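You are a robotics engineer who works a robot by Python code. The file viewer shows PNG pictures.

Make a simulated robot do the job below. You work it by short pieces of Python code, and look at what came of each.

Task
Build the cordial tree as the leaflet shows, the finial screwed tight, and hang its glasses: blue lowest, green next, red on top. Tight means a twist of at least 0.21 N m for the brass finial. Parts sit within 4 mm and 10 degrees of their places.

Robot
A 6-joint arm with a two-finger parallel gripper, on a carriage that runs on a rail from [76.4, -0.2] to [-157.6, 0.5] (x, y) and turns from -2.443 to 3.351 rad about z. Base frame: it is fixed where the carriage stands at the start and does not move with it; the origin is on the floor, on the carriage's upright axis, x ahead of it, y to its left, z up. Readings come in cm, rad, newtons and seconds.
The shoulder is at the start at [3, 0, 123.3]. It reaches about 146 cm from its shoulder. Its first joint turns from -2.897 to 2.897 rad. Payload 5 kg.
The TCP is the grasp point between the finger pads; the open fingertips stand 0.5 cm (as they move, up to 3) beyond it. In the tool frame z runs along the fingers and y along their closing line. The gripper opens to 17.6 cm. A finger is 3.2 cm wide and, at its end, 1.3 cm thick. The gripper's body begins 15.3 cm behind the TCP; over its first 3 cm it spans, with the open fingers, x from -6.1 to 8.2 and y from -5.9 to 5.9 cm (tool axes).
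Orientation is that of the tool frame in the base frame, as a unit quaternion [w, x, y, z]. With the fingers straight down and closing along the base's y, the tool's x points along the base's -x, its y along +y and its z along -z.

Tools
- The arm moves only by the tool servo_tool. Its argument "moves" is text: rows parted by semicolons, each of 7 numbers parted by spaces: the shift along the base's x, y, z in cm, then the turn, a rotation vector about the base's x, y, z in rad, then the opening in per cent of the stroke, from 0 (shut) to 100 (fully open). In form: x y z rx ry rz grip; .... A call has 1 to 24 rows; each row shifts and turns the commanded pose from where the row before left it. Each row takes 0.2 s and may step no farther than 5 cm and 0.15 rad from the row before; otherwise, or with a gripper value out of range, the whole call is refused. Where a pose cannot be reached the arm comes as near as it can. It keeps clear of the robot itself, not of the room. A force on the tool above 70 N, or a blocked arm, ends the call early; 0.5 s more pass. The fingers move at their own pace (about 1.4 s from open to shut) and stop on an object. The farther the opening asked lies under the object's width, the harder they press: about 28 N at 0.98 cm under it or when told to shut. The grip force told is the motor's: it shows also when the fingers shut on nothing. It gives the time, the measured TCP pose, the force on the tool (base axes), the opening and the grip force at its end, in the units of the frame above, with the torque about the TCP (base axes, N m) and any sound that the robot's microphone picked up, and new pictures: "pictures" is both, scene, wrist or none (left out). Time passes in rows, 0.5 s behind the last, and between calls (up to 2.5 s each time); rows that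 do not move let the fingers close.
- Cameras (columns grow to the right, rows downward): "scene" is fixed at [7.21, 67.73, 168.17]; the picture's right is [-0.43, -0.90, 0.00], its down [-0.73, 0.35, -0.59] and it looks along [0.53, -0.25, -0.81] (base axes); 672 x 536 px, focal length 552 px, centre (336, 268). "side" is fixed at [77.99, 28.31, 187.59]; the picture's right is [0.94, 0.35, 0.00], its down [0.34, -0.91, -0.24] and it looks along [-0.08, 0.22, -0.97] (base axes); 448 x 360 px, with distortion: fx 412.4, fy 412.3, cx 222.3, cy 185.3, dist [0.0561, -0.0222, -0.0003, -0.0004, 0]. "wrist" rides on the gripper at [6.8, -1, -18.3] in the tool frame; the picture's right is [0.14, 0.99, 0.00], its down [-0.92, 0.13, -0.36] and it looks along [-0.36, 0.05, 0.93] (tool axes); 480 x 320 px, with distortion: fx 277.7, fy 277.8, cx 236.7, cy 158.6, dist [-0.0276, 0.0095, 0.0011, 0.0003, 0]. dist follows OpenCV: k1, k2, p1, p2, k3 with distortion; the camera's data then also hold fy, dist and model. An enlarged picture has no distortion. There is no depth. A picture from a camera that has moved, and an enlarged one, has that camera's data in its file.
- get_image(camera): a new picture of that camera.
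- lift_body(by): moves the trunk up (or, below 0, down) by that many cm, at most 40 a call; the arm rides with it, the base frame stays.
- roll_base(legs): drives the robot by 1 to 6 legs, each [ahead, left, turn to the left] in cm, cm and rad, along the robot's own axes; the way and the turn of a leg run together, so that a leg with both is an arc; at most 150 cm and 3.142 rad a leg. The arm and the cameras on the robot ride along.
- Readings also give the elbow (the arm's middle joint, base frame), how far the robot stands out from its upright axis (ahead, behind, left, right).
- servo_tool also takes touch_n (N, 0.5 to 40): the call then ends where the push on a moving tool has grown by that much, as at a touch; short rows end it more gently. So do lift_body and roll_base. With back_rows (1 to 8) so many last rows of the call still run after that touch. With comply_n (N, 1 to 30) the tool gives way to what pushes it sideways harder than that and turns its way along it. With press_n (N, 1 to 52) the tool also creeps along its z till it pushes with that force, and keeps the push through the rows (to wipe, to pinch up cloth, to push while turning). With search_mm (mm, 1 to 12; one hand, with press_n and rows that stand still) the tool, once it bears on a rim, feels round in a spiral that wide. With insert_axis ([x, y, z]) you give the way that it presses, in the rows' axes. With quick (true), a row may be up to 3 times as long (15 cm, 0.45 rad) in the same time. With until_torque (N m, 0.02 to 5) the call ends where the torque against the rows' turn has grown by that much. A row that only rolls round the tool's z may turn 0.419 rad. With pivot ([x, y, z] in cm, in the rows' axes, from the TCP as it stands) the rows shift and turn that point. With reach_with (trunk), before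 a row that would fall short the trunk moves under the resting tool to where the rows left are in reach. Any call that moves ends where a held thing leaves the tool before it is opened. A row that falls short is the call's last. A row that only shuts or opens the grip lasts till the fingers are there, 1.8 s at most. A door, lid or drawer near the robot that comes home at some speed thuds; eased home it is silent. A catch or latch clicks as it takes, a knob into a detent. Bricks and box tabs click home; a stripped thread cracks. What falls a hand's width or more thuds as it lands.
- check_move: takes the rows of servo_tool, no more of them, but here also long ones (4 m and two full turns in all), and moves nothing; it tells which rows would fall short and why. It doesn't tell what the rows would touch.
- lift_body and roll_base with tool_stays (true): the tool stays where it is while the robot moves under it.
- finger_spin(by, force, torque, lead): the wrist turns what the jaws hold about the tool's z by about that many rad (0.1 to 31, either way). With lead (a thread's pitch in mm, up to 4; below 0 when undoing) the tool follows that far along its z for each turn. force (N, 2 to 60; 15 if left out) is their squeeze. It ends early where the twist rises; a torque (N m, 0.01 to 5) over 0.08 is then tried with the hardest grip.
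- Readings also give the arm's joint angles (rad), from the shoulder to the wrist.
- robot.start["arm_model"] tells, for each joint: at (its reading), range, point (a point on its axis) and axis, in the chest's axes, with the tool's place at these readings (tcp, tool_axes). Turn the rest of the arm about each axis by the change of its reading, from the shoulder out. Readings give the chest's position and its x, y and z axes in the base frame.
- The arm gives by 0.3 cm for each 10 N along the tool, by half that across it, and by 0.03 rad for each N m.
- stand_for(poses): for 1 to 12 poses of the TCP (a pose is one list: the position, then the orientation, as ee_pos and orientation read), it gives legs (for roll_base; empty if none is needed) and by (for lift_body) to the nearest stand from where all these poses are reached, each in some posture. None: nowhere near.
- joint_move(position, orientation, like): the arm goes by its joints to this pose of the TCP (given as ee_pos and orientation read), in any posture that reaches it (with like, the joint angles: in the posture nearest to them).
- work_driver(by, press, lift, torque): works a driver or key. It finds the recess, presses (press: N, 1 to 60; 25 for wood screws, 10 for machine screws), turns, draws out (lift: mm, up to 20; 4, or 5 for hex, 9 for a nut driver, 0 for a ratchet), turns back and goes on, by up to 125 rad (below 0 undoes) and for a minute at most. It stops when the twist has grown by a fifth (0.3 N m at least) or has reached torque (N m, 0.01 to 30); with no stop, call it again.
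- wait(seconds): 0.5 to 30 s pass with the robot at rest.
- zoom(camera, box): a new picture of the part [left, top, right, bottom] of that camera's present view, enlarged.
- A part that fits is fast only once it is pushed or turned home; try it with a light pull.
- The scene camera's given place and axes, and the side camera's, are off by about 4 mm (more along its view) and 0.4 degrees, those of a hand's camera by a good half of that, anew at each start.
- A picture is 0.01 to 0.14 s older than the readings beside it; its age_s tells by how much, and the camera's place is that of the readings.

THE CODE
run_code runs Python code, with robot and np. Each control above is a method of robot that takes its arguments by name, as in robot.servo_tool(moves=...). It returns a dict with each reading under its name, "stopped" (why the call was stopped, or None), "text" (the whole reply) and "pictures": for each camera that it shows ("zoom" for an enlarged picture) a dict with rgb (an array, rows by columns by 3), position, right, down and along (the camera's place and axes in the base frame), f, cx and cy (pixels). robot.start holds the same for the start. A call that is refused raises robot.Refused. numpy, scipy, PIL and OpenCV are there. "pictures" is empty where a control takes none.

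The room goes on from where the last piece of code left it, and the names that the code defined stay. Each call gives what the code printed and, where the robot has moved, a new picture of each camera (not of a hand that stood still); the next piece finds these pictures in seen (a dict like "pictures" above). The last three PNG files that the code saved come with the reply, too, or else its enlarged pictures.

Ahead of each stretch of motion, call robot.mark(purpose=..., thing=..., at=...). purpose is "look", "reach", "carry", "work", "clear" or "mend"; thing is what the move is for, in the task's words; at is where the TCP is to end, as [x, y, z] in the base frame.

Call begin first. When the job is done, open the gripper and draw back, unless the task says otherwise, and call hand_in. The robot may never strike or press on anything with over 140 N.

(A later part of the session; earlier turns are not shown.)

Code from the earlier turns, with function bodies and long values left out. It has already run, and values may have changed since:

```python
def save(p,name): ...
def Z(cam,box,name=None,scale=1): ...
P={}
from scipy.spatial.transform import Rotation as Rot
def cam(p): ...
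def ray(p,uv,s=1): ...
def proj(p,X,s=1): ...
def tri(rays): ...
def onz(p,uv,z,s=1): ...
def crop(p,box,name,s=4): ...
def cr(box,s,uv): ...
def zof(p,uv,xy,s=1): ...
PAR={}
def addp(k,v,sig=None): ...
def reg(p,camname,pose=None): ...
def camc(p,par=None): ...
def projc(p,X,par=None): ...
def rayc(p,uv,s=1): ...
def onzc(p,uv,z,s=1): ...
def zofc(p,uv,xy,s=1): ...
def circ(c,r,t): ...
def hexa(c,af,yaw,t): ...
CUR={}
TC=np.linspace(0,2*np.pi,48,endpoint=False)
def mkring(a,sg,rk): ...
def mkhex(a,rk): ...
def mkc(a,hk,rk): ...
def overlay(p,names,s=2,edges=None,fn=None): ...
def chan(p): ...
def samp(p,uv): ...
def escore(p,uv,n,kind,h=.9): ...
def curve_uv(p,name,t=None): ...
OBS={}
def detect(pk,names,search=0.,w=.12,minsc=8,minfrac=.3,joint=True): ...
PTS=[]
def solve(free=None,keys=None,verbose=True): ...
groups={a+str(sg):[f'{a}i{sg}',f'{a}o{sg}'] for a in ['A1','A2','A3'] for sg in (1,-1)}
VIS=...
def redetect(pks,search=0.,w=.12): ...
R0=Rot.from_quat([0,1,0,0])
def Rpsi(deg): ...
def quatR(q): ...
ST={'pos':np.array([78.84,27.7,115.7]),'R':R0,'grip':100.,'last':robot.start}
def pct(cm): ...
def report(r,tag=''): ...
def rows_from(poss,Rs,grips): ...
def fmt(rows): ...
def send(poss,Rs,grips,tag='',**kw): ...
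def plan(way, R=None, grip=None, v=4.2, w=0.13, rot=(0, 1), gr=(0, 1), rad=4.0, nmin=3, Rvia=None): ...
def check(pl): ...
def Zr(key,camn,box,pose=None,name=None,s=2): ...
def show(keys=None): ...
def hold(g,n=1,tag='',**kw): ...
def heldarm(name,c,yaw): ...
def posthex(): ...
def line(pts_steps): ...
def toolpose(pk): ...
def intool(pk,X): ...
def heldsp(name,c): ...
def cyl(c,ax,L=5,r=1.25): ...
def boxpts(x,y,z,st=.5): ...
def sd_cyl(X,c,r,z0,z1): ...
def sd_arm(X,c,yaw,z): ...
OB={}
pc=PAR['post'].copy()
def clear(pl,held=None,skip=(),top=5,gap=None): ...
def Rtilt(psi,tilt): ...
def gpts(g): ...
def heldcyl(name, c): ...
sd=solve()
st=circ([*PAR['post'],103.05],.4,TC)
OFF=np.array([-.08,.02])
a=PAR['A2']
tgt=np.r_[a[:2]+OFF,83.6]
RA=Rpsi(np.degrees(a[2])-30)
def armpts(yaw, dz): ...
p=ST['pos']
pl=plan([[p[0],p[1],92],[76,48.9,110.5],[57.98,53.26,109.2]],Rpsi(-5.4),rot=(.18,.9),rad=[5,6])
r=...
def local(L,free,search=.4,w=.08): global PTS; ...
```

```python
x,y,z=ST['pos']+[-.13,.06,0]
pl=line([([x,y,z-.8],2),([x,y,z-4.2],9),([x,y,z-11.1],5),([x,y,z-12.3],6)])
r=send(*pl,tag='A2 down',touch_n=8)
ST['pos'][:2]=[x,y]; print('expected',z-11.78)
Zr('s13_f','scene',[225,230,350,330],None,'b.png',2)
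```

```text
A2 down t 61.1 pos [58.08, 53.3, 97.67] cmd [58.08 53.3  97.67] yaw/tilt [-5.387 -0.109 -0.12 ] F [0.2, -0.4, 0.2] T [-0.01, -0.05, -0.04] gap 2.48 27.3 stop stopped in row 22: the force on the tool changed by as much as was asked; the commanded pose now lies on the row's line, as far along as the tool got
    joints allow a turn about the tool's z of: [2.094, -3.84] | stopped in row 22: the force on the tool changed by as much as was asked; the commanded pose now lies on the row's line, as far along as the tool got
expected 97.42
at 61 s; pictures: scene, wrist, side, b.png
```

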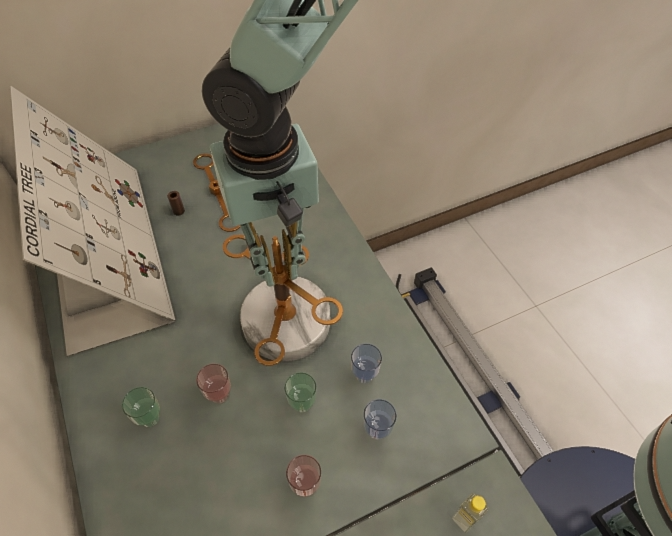

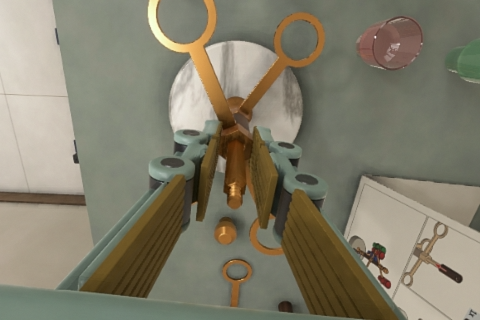

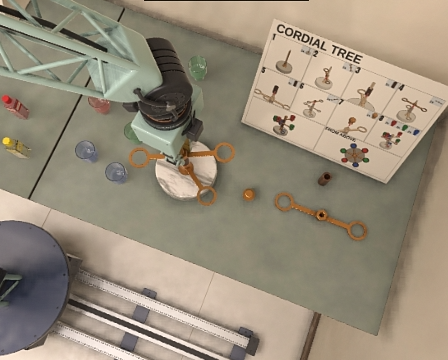

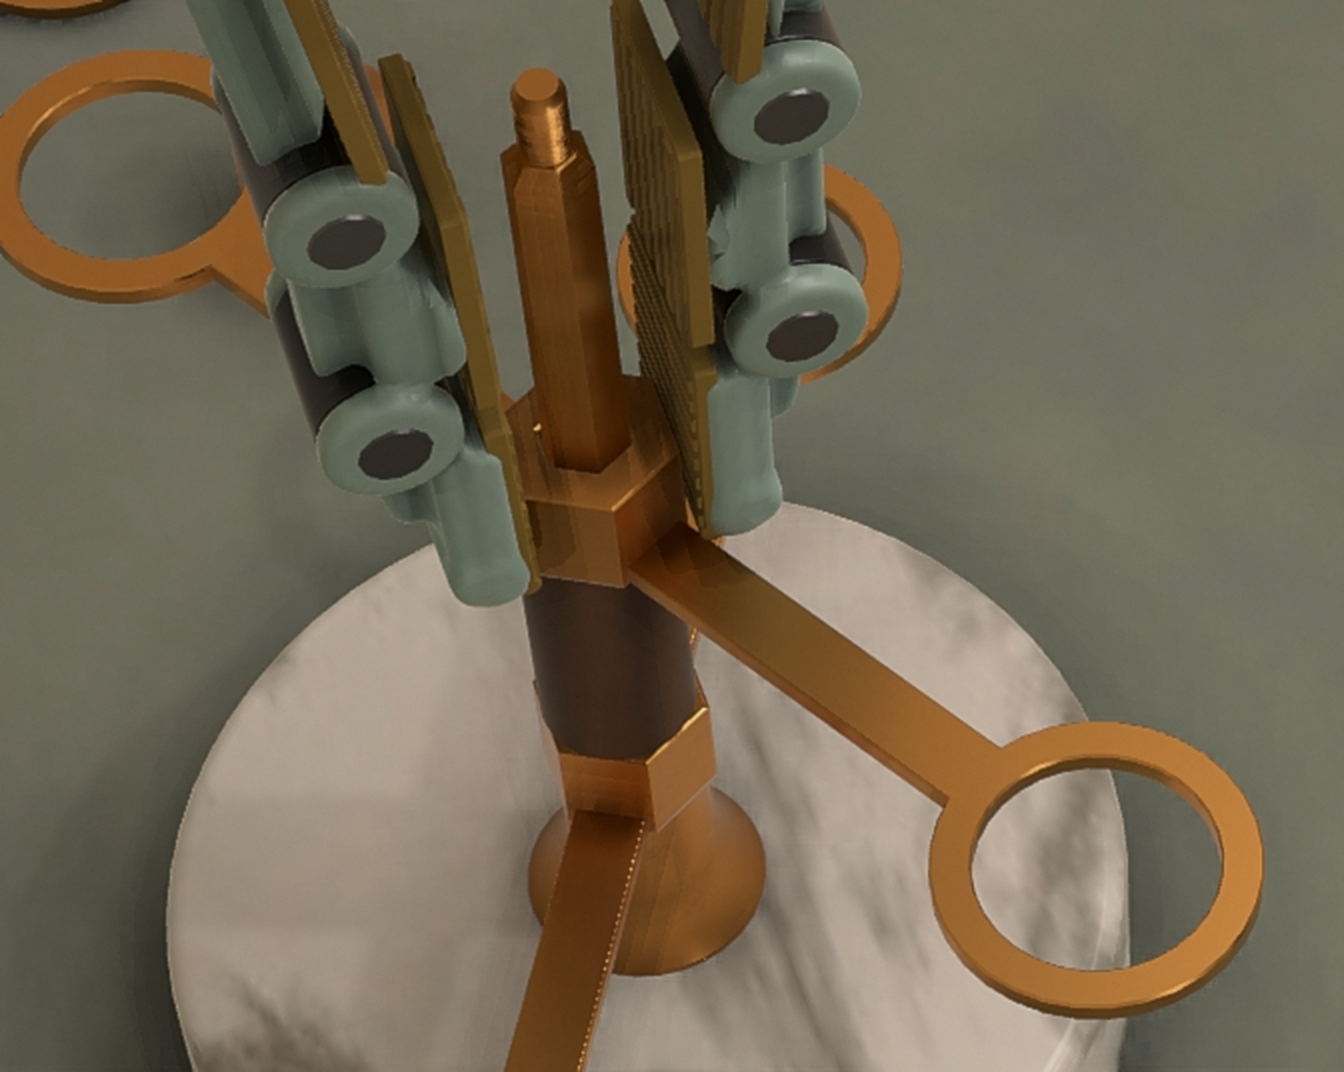

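```python
OB['stack']=lambda X:sd_cyl(X,pc,1.3,83,96.1)
OB['green arm']=lambda X:sd_arm(X,pc,np.radians(24.6),94.1)
S2o=OB.pop('S2')
tgt=np.r_[PAR['S2']+[-.1,.03],84.3]
robot.mark(purpose='clear',thing='second arm',at=list(ST['pos']+[7,-.6,3.5]))
r=hold(pct(4.6),tag='open')
p=ST['pos']
pl=plan([p+[0,0,3.3],p+[8,-.7,3.8],[tgt[0],tgt[1],95],tgt],None,None,rad=[2,4,6],v=4.0); clear(pl,top=7); check(pl)
robot.mark(purpose='reach',thing='second spacer',at=list(tgt))
r=send(*pl,tag='at S2')
Zr('w14_c','wrist',[160,100,310,200],'w14','a.png',2.5)
Zr('s14_f','scene',[125,150,237,239],None,'b.png',2)
```

```text
open t 61.9 pos [57.97, 53.19, 97.61] cmd [57.85 53.32 97.67] yaw/tilt [-5.387 -0.109 -0.12 ] F [-1.0, -0.2, -0.2] T [-0.01, -0.02, 0.01] gap 4.58 0.0 stop None
    mean force: [0.67, -0.48, 0.03] | joints allow a turn about the tool's z of: [2.094, -3.84]
[('green arm', (0.84, 0)), ('stack', (0.96, 0)), ('table', (1.31, 15)), ('post', (1.55, 2)), ('leaflet', (2.76, 15)), ('A3hub', (4.13, 14)), ('A3', (4.96, 15))]
16 every row is in reach
at S2 t 65.6 pos [92.82, 63.67, 84.11] cmd [92.837 63.512 84.3  ] yaw/tilt [-5.387 -0.104 -0.234] F [0.1, -0.1, -0.4] T [0.01, -0.04, -0.01] gap 4.58 0.1 stop None
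    joints allow a turn about the tool's z of: [2.269, -3.665]
at 66 s; pictures: scene, wrist, side, a.png, b.png
```

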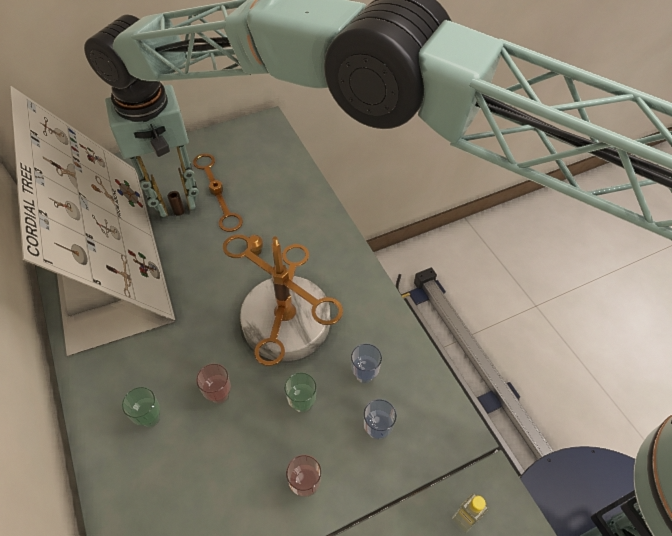

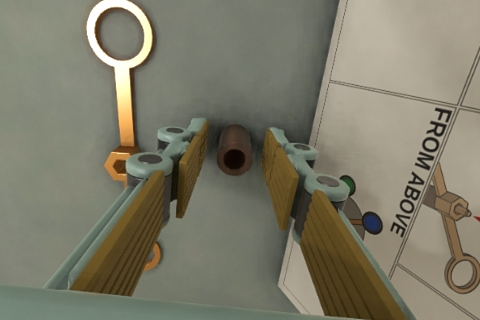

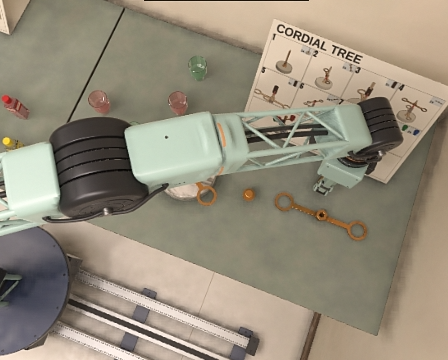

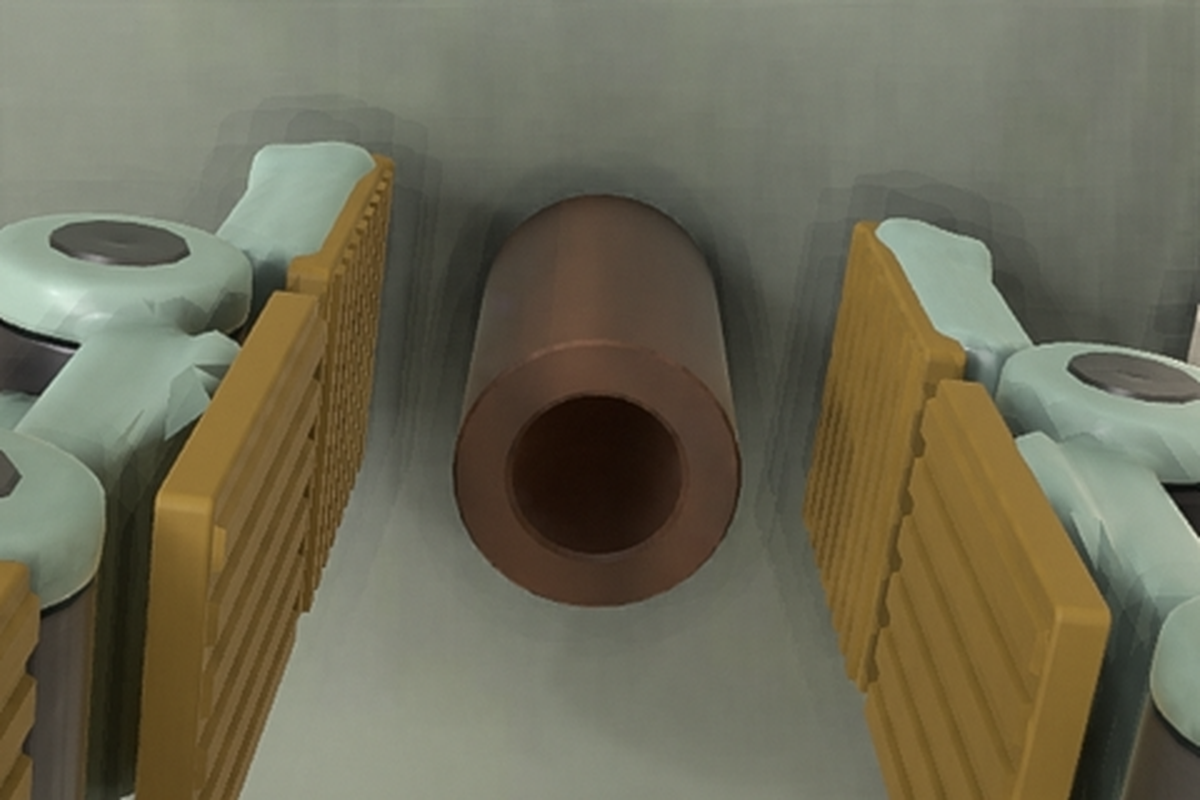

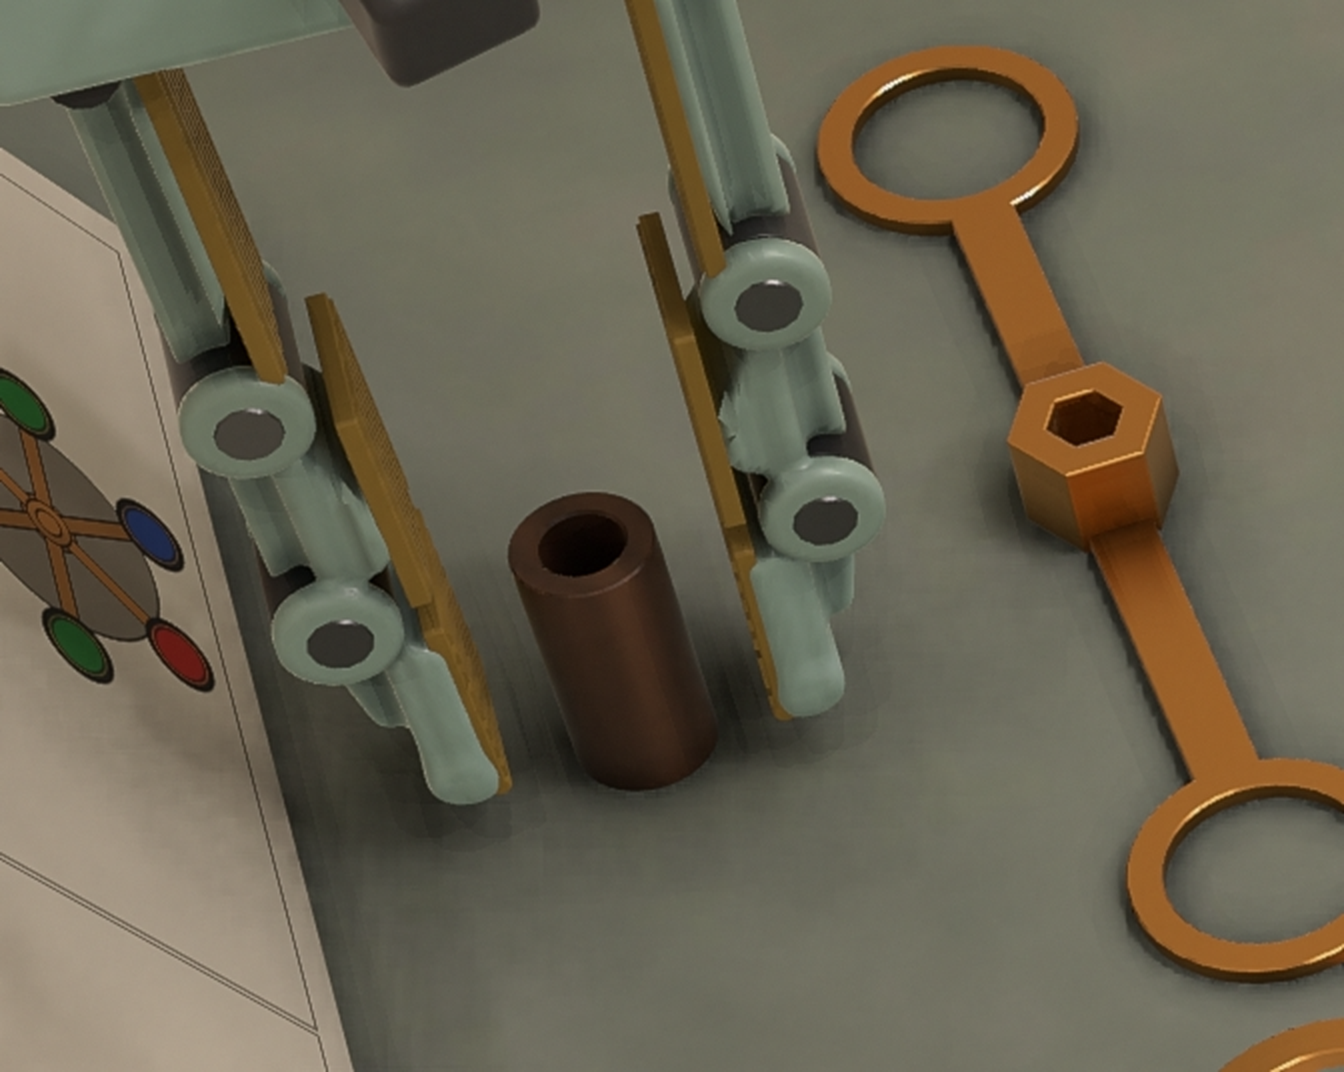

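```python
r=hold(pct(1.85),tag='grip S2')
p=ST['pos']
pl=plan([[p[0],p[1],90],[68,56.2,111.2],[57.95,53.22,109.8]],rad=[4,5],v=3.6); clear(pl,cyl(np.array([0,0,1.6]),[0,0,1]),gap=2.5); check(pl)
if 2.2<r['finger_gap']<2.7:
    robot.mark(purpose='carry',thing='second spacer',at=[57.95,53.22,100.3])
    r=send(*pl,tag='S2 over post')
    Zr('w15_c','wrist',[170,90,305,190],'w15','a.png',2.5)
    Zr('s15_f','scene',[220,180,332,269],None,'b.png',2)
    Zr('d15_f','side',[145,110,219.6,169.6],None,'c.png',2.5)
```

```text
grip S2 t 66.3 pos [92.83, 63.67, 84.11] cmd [92.837 63.512 84.3  ] yaw/tilt [-5.387 -0.104 -0.234] F [0.1, -0.1, -0.1] T [-0.01, 0.0, -0.02] gap 2.31 11.1 stop None
    mean force: [-0.06, -0.18, 0.25] | joints allow a turn about the tool's z of: [2.269, -3.665]
[('table', (0.41, 0)), ('post', (1.33, 15)), ('leaflet', (3.85, 0)), ('A3hub', (5.09, 0)), ('A3', (6.05, 0))]
17 every row is in reach
S2 over post t 70.0 pos [57.87, 53.15, 109.61] cmd [ 57.95  53.22 109.8 ] yaw/tilt [-5.387 -0.458 -0.022] F [-1.5, -0.5, -0.7] T [0.0, -0.05, 0.06] gap 2.31 11.2 stop None
    joints allow a turn about the tool's z of: [2.094, -3.84]
at 70 s; pictures: scene, wrist, side, a.png, b.png, c.png
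```

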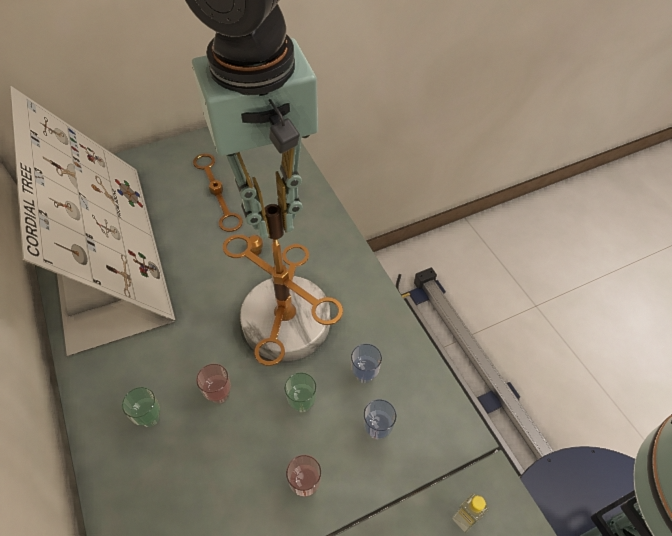

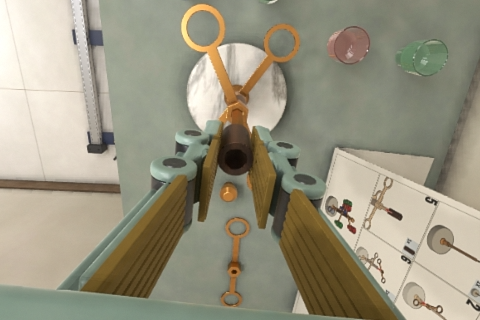

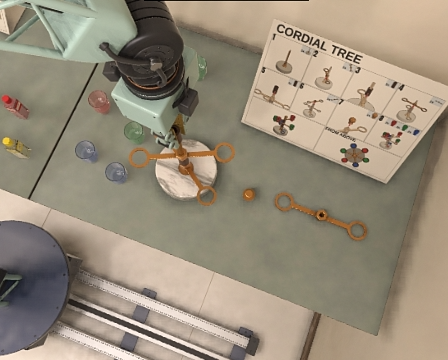

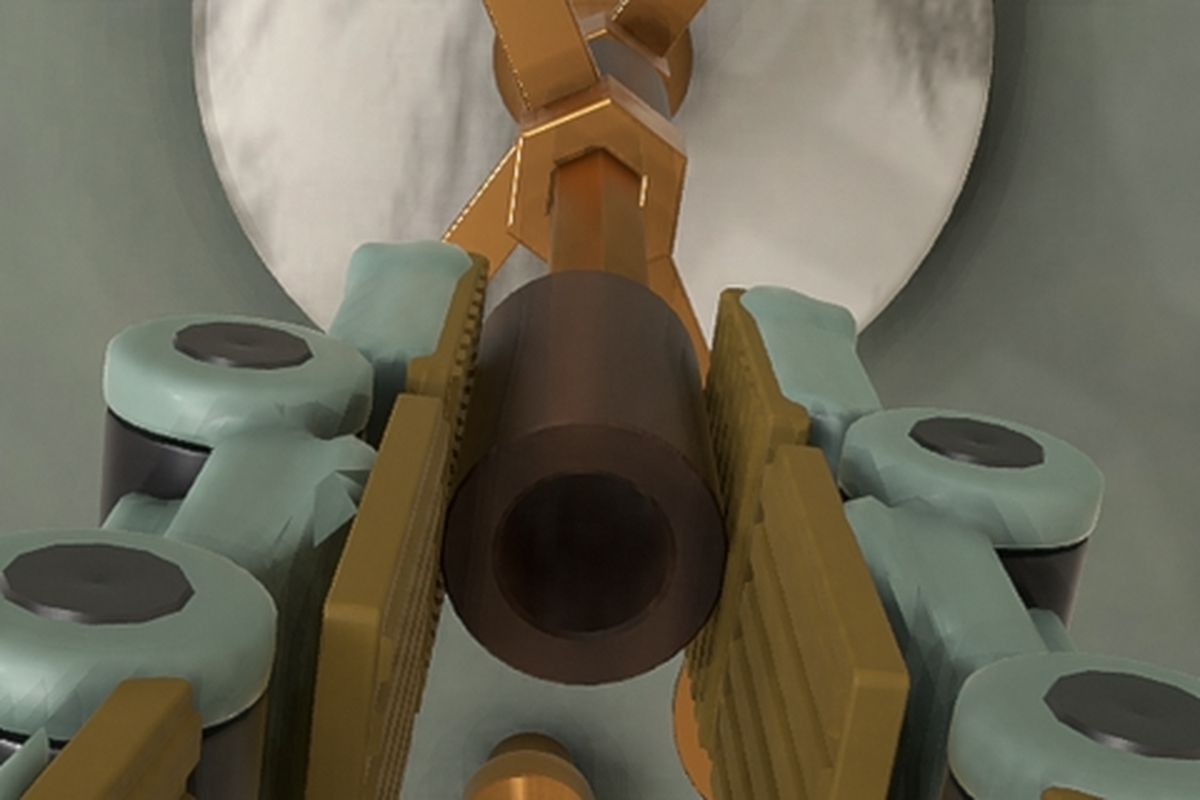

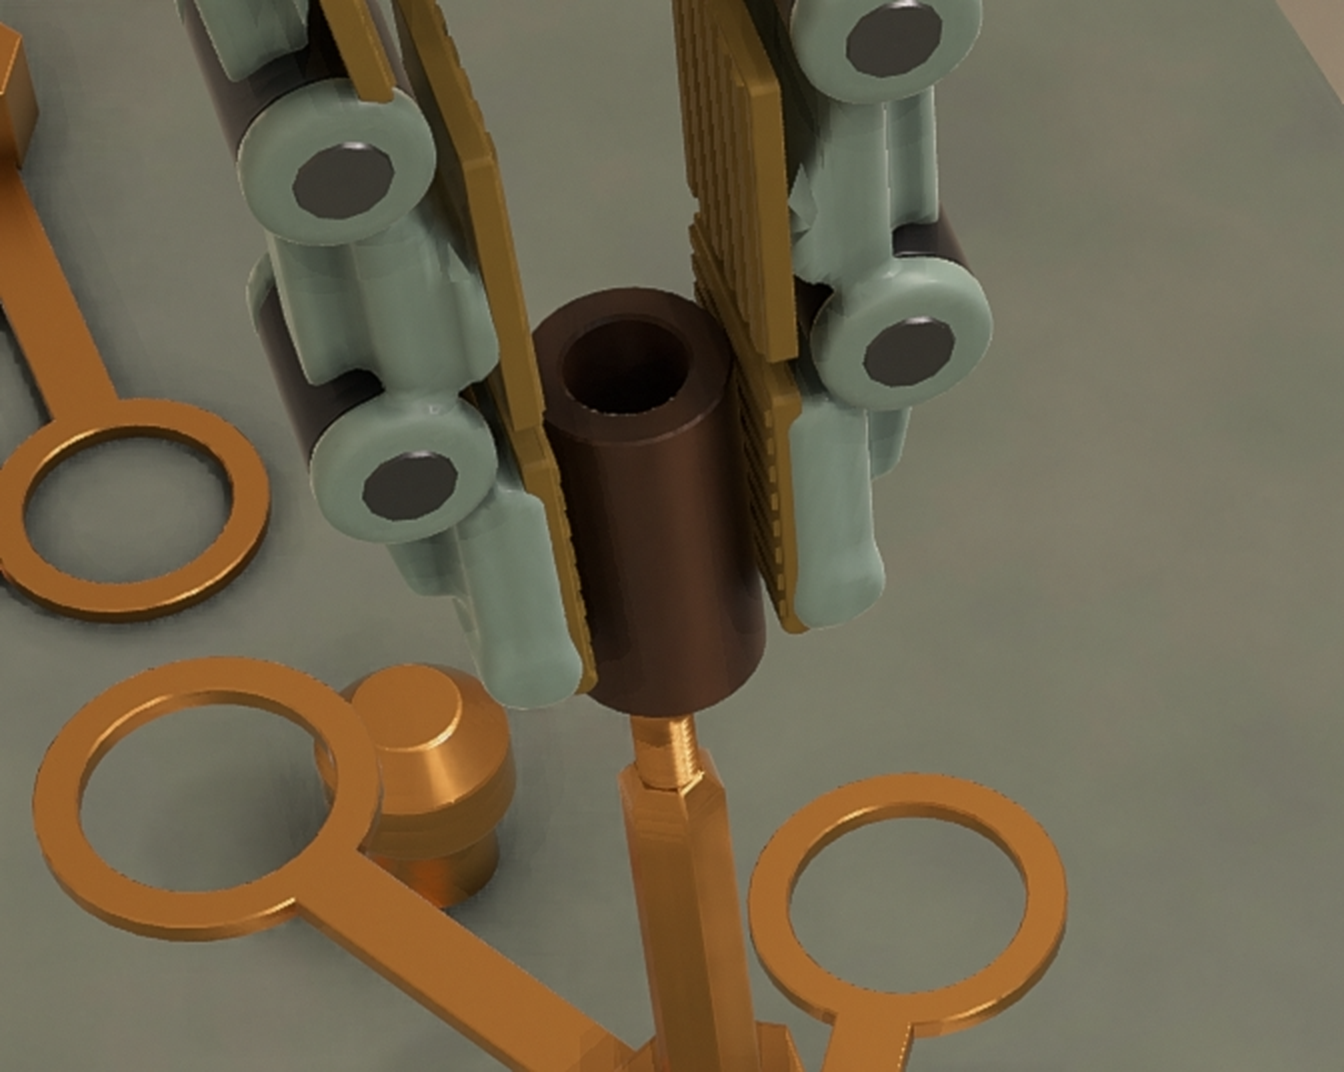

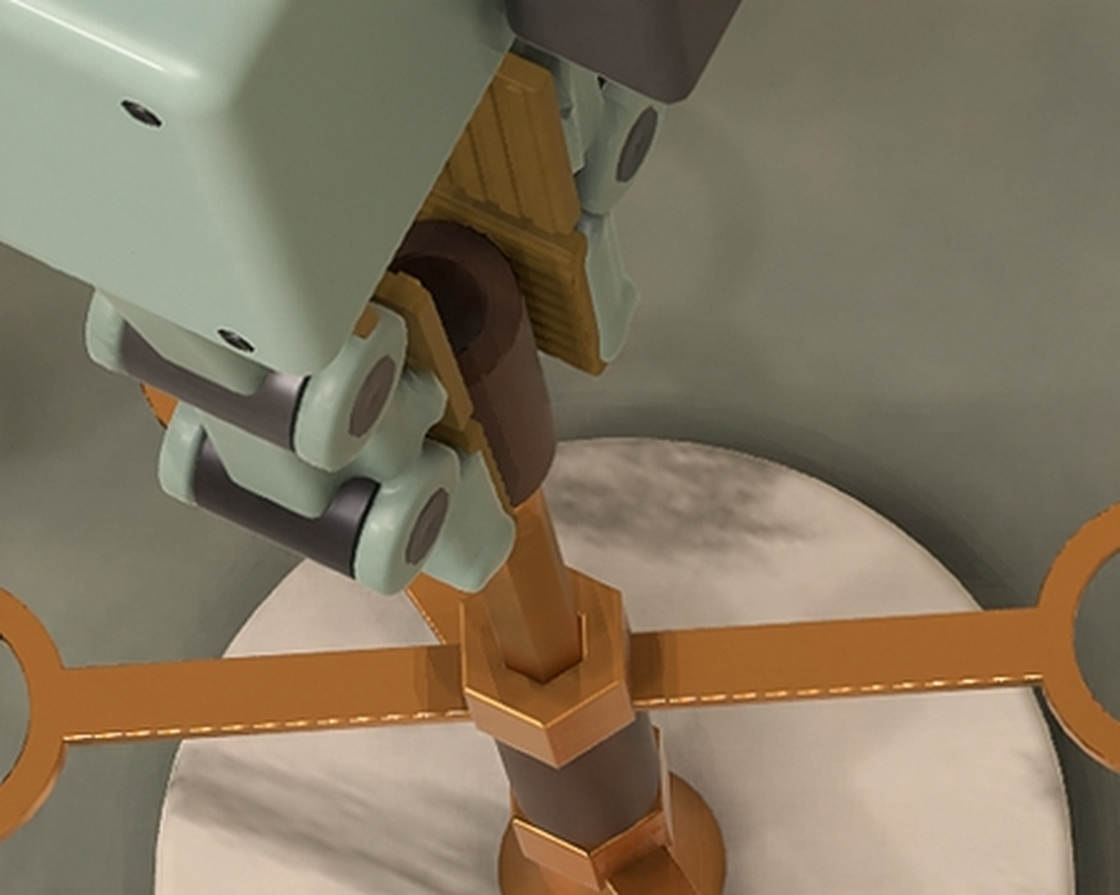

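```python
heldcyl('HS3',[57.95,53.15,105.65]); heldarm('G1',[*PAR['post'],94.1],np.radians(24.6))
CUR['HS3d']=(CUR['HS3o'][0],np.radians(np.linspace(-10,110,24)),'any'); groups['HS3d']=['HS3d']
CUR['HS3e']=(CUR['HS3bs'][0],np.radians(np.linspace(-30,20,12)),'any'); groups['HS3e']=['HS3e']
Zr('w15_r','wrist',[175,0,310,90],'w15'); Zr('w15_b','wrist',[170,175,300,285],'w15'); Zr('w15_g','wrist',[320,10,460,103],'w15')
Zr('s15_r','scene',[245,260,357,349]); Zr('d15_r','side',[175,125,249.6,184.6]); Zr('d15_q','side',[115,125,189.6,184.6])
VIS.update({'w15_c':['HS3','HS3bv'],'w15_r':['B2-1','G1-1'],'w15_b':['F','A3-1','A3h'],'w15_g':['g_far','r_mid'],'s15_f':['HS3','HS3bs','G11'],'s15_r':['G1-1'],'d15_r':['G11'],'d15_q':['G1-1'],'d15_f':['HS3d']})
local([k for k in VIS if '15_' in k],['HS3','HS3t','G1','G1t','pp_w15','pr_w15'],search=.3)
show(['post','HS3','HS3t','G1','G1t','pp_w15','pr_w15']); print(np.degrees(PAR['G1'][3]),intool('w15_c',PAR['HS3'][:3]),toolpose('w15_c')[0])
N=['HS3i','HS3o']
overlay(P['w15_c'],N+['HS3bv']+groups['G1h'],2.5,fn='a.png'); overlay(P['s15_f'],N+['HS3bs',st],2,fn='b.png'); overlay(P['d15_f'],N+['HS3e']+groups['G1h'],2.5,fn='c.png')
```

```text
w15_c HS3 [-0.172 -0.065]; w15_c HS3bv [-0.195 -0.064]; w15_r B2-1 [-0.145 -0.067]; w15_r G1-1 [-0.142 -0.047]; w15_b F [-0.113 -0.113]; w15_b A3-1 [-0.087 -0.087]; w15_b A3h [-0.153 -0.079]; w15_g g_far [-0.09 -0.09]; w15_g r_mid [-0.135 -0.052]; s15_f HS3 [0.07  0.047]; s15_f HS3bs [0.063 0.063]; s15_f G11 [ 0.011 -0.018]; s15_r G1-1 [-0.014  0.011]; d15_r G11 [-0.025  0.054]; d15_q G1-1 [0.013 0.013]; d15_f HS3d [0.029 0.128]; rms 0.6621237587423618 1044
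rms 0.6368782603890977 1032
post [58.055 53.238] [0.064 0.089]
HS3 [ 57.965  53.076 105.502] [0.015 0.013 0.017]
HS3t [-0.001  0.006] [0.003 0.003]
G1 [58.052 53.239 94.105  0.428] [0.004 0.004 0.008 0.   ]
G1t [-0.001 -0.001] [0.004 0.002]
pp_w15 [ 0.004  0.089 -0.004] [0.014 0.017 0.014]
pr_w15 [ 0.047 -0.077 -0.004] [0. 0. 0.]
24.53547868896333 [-0.024 -0.016  4.156] [ 57.912  53.101 109.658]
at 70 s; pictures: a.png, b.png, c.png
```

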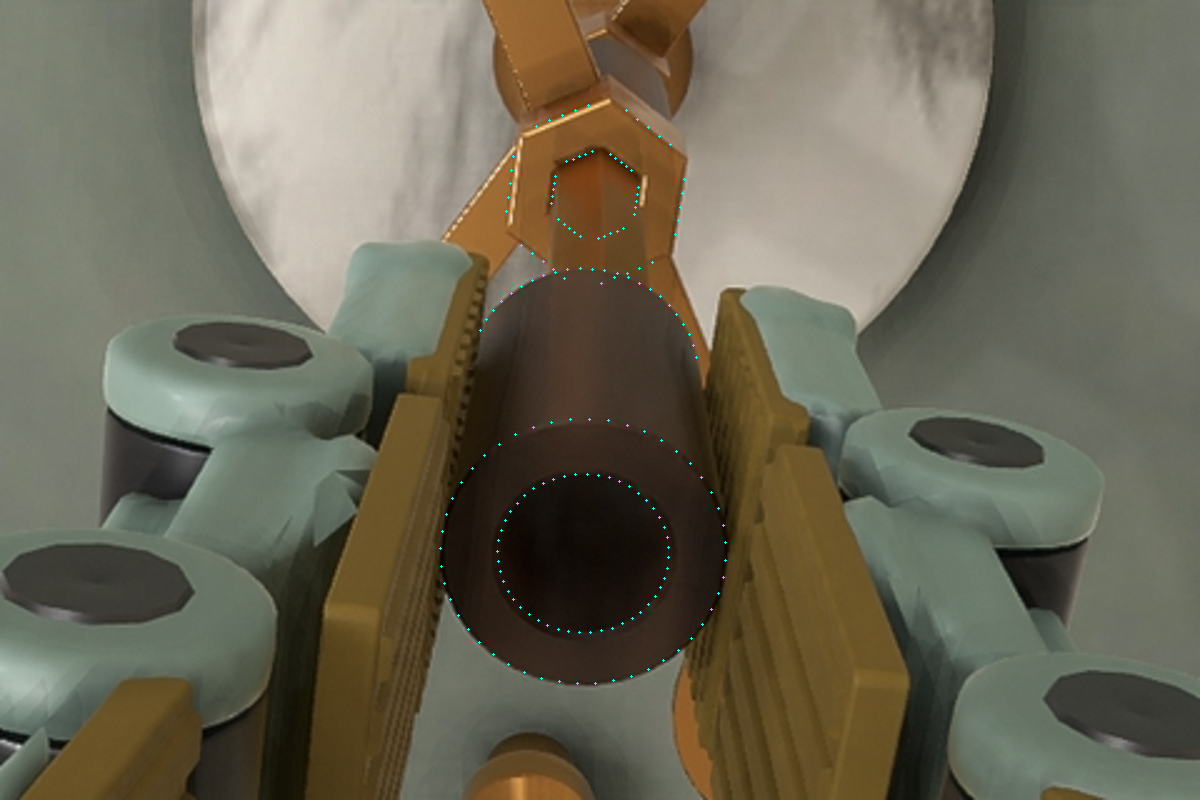

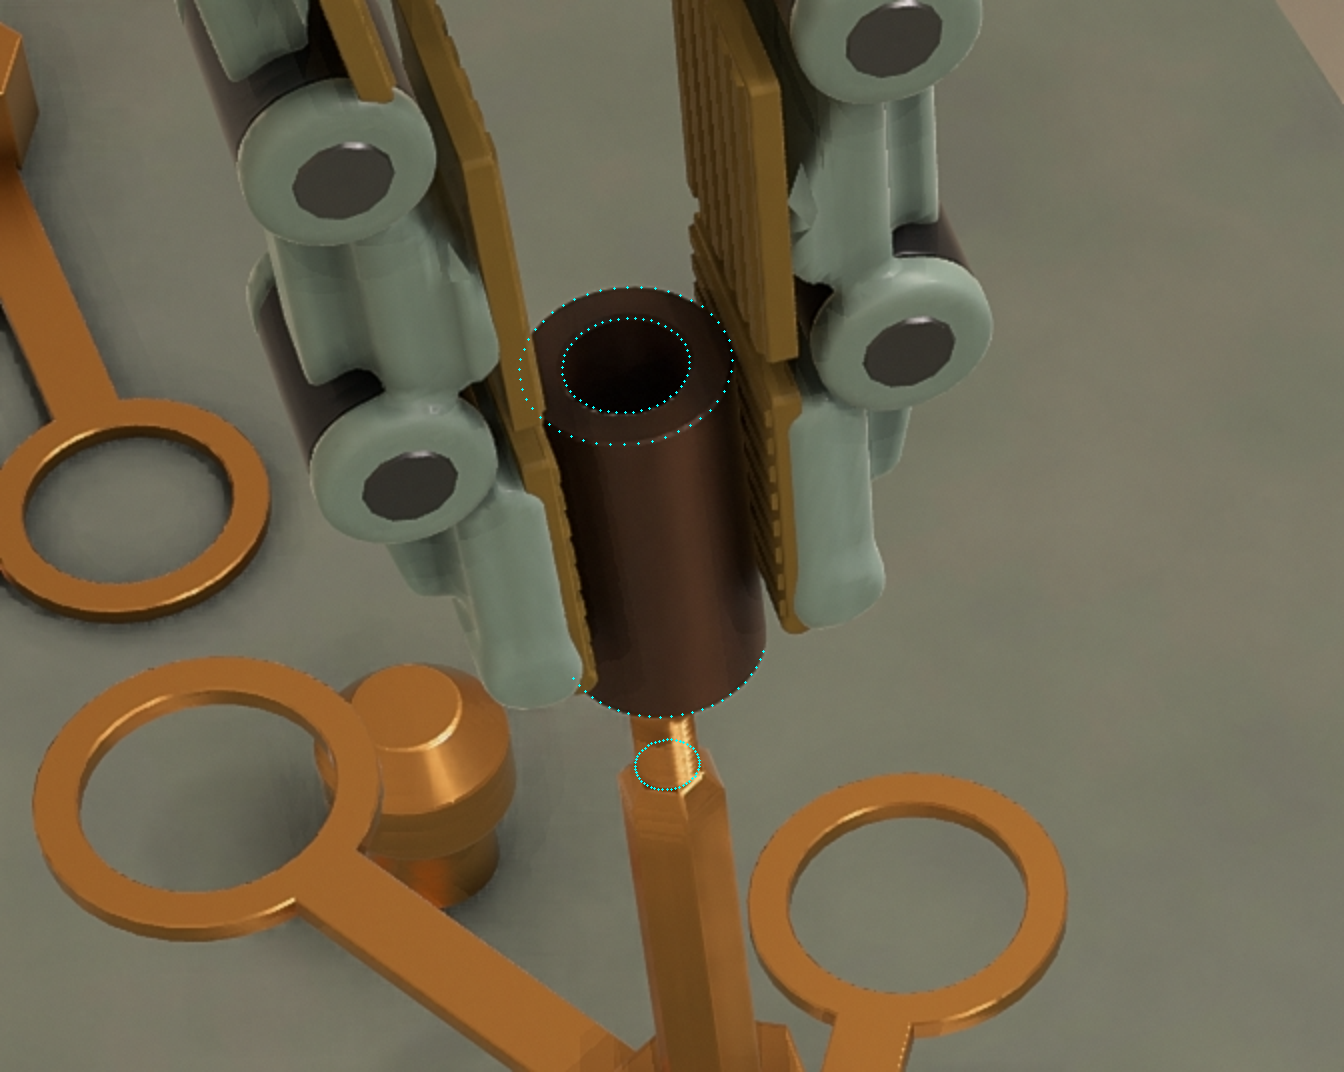

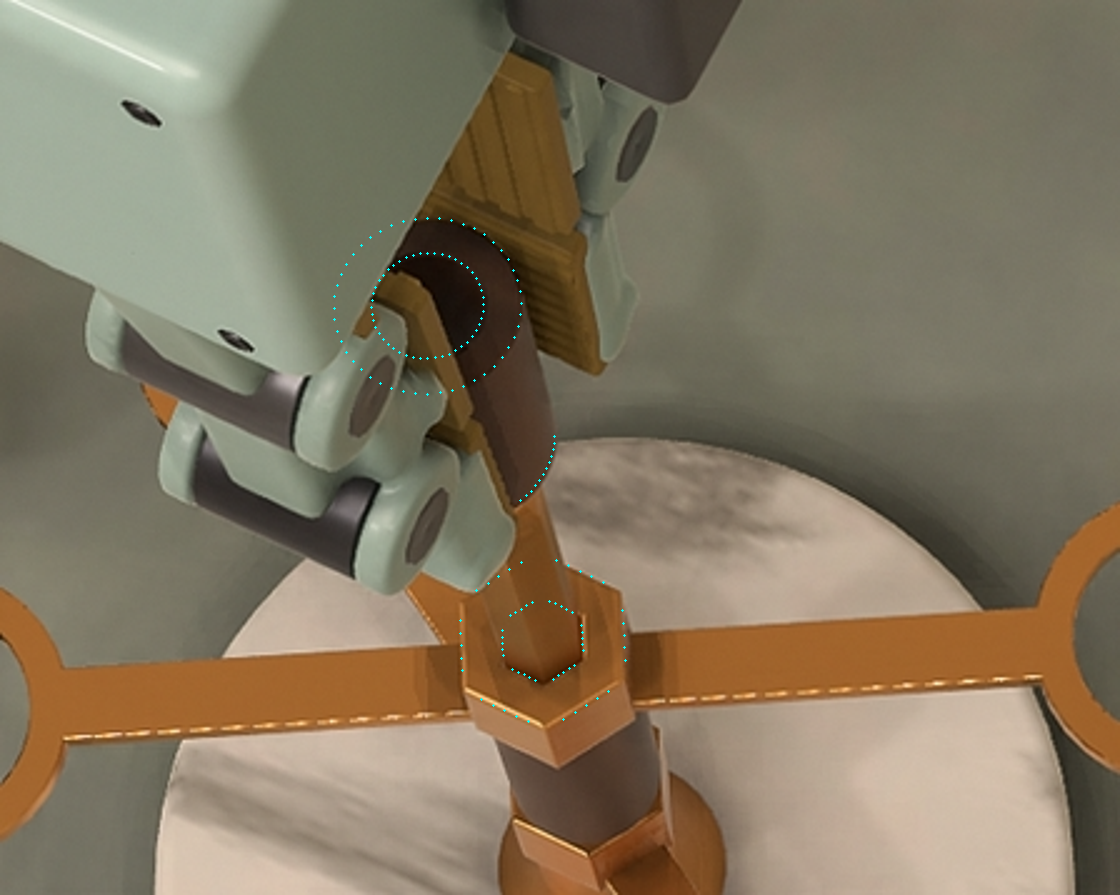

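```python
x,y,z=ST['pos']+[.05,.13,0]
pl=line([([x,y,z-.7],2),([x,y,z-3.9],9),([x,y,z-8.8],4),([x,y,z-10.0],6)])
r=send(*pl,tag='S2 down',touch_n=6)
ST['pos'][:2]=[x,y]; print('expected reading',109.61-9.43)
Zr('s16_f','scene',[225,220,350,320],None,'b.png',2)
```

```text
S2 down t 75.9 pos [58.08, 53.33, 100.09] cmd [ 58.08  53.33 100.09] yaw/tilt [-5.273 -0.104 -0.234] F [-0.2, -0.7, 0.4] T [0.01, 0.01, 0.0] gap 2.31 11.4 stop stopped in row 21: the force on the tool changed by as much as was asked; the commanded pose now lies on the row's line, as far along as the tool got
    joints allow a turn about the tool's z of: [2.094, -3.84] | stopped in row 21: the force on the tool changed by as much as was asked; the commanded pose now lies on the row's line, as far along as the tool got
expected reading 100.18
at 76 s; pictures: scene, wrist, side, b.png
```

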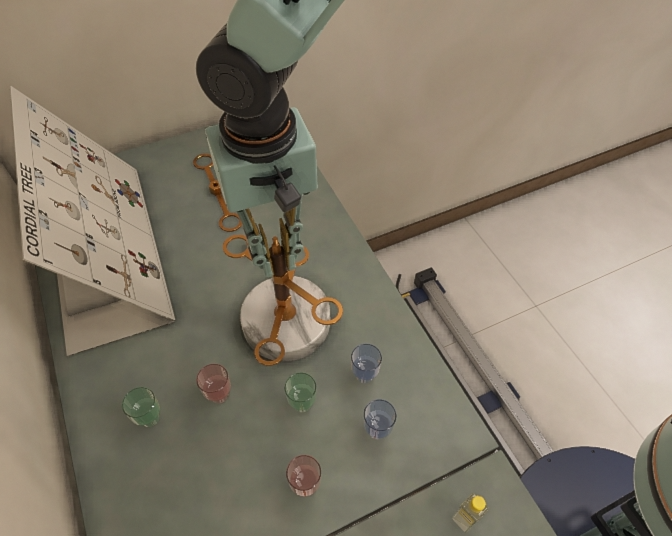

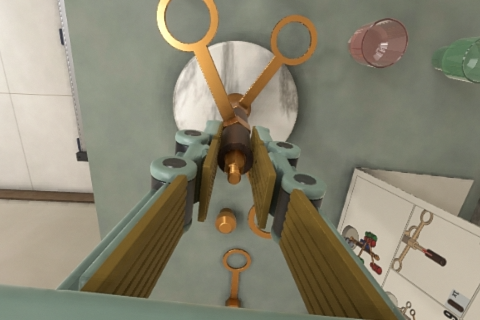

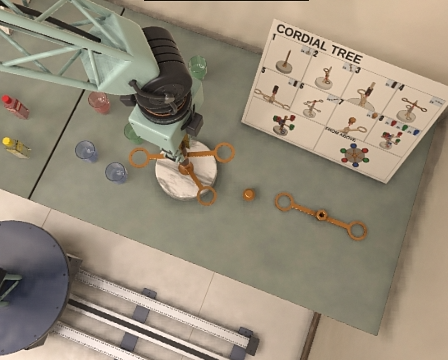

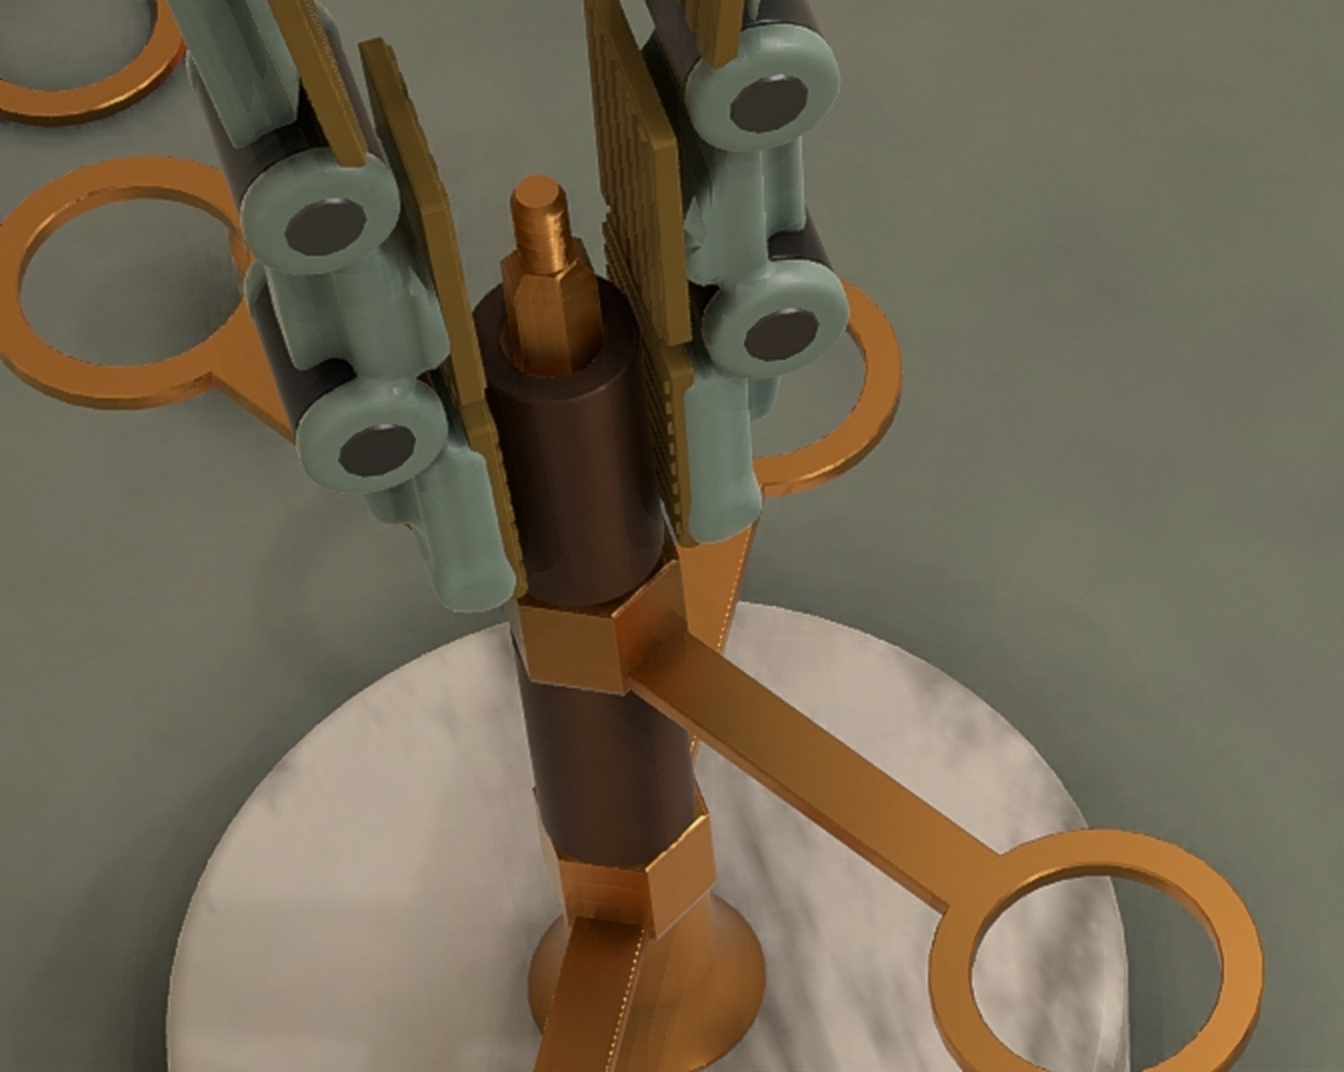

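```python
OB['stack']=lambda X:sd_cyl(X,pc,1.3,83,101.1)
a=PAR['A3']; tgt=np.r_[a[:2]+[-.03,0.0],83.62]; RA=Rpsi(np.degrees(a[2])-30)
robot.mark(purpose='clear',thing='second spacer',at=list(ST['pos']+[7,-.6,2]))
r=hold(pct(4.6),tag='open')
p=ST['pos']
pl=plan([p+[7,-.65,2.2],[tgt[0]-1.5,tgt[1],96],[tgt[0],tgt[1],89],tgt],RA,pct(4.4),rot=(.2,.8),rad=[3,7,3],v=4.0); clear(pl,top=7); check(pl)
robot.mark(purpose='reach',thing='third arm',at=list(tgt))
r=send(*pl,tag='at A3')
Zr('w17_c','wrist',[160,100,310,200],'w17','a.png',2.5)
```

```text
open t 76.7 pos [58.05, 53.37, 100.04] cmd [ 58.    53.35 100.09] yaw/tilt [-5.273 -0.104 -0.234] F [-0.6, -0.3, -0.6] T [0.02, -0.04, 0.02] gap 4.56 0.1 stop None
    mean force: [-0.05, 0.04, 0.13] | joints allow a turn about the tool's z of: [2.094, -3.84]
[('A3', (0.58, 15)), ('table', (0.63, 15)), ('A3hub', (0.74, 15)), ('stack', (0.91, 0)), ('post', (1.51, 1)), ('green arm', (2.93, 0)), ('blue arm', (9.85, 0))]
16 every row is in reach
at A3 t 80.3 pos [95.14, 54.02, 83.59] cmd [95.128 54.319 83.62 ] yaw/tilt [-31.324   0.     -0.   ] F [-0.2, -0.4, -0.7] T [0.02, 0.03, -0.01] gap 4.42 0.0 stop None
    joints allow a turn about the tool's z of: [1.92, -4.014]
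at 80 s; pictures: scene, wrist, side, a.png
```

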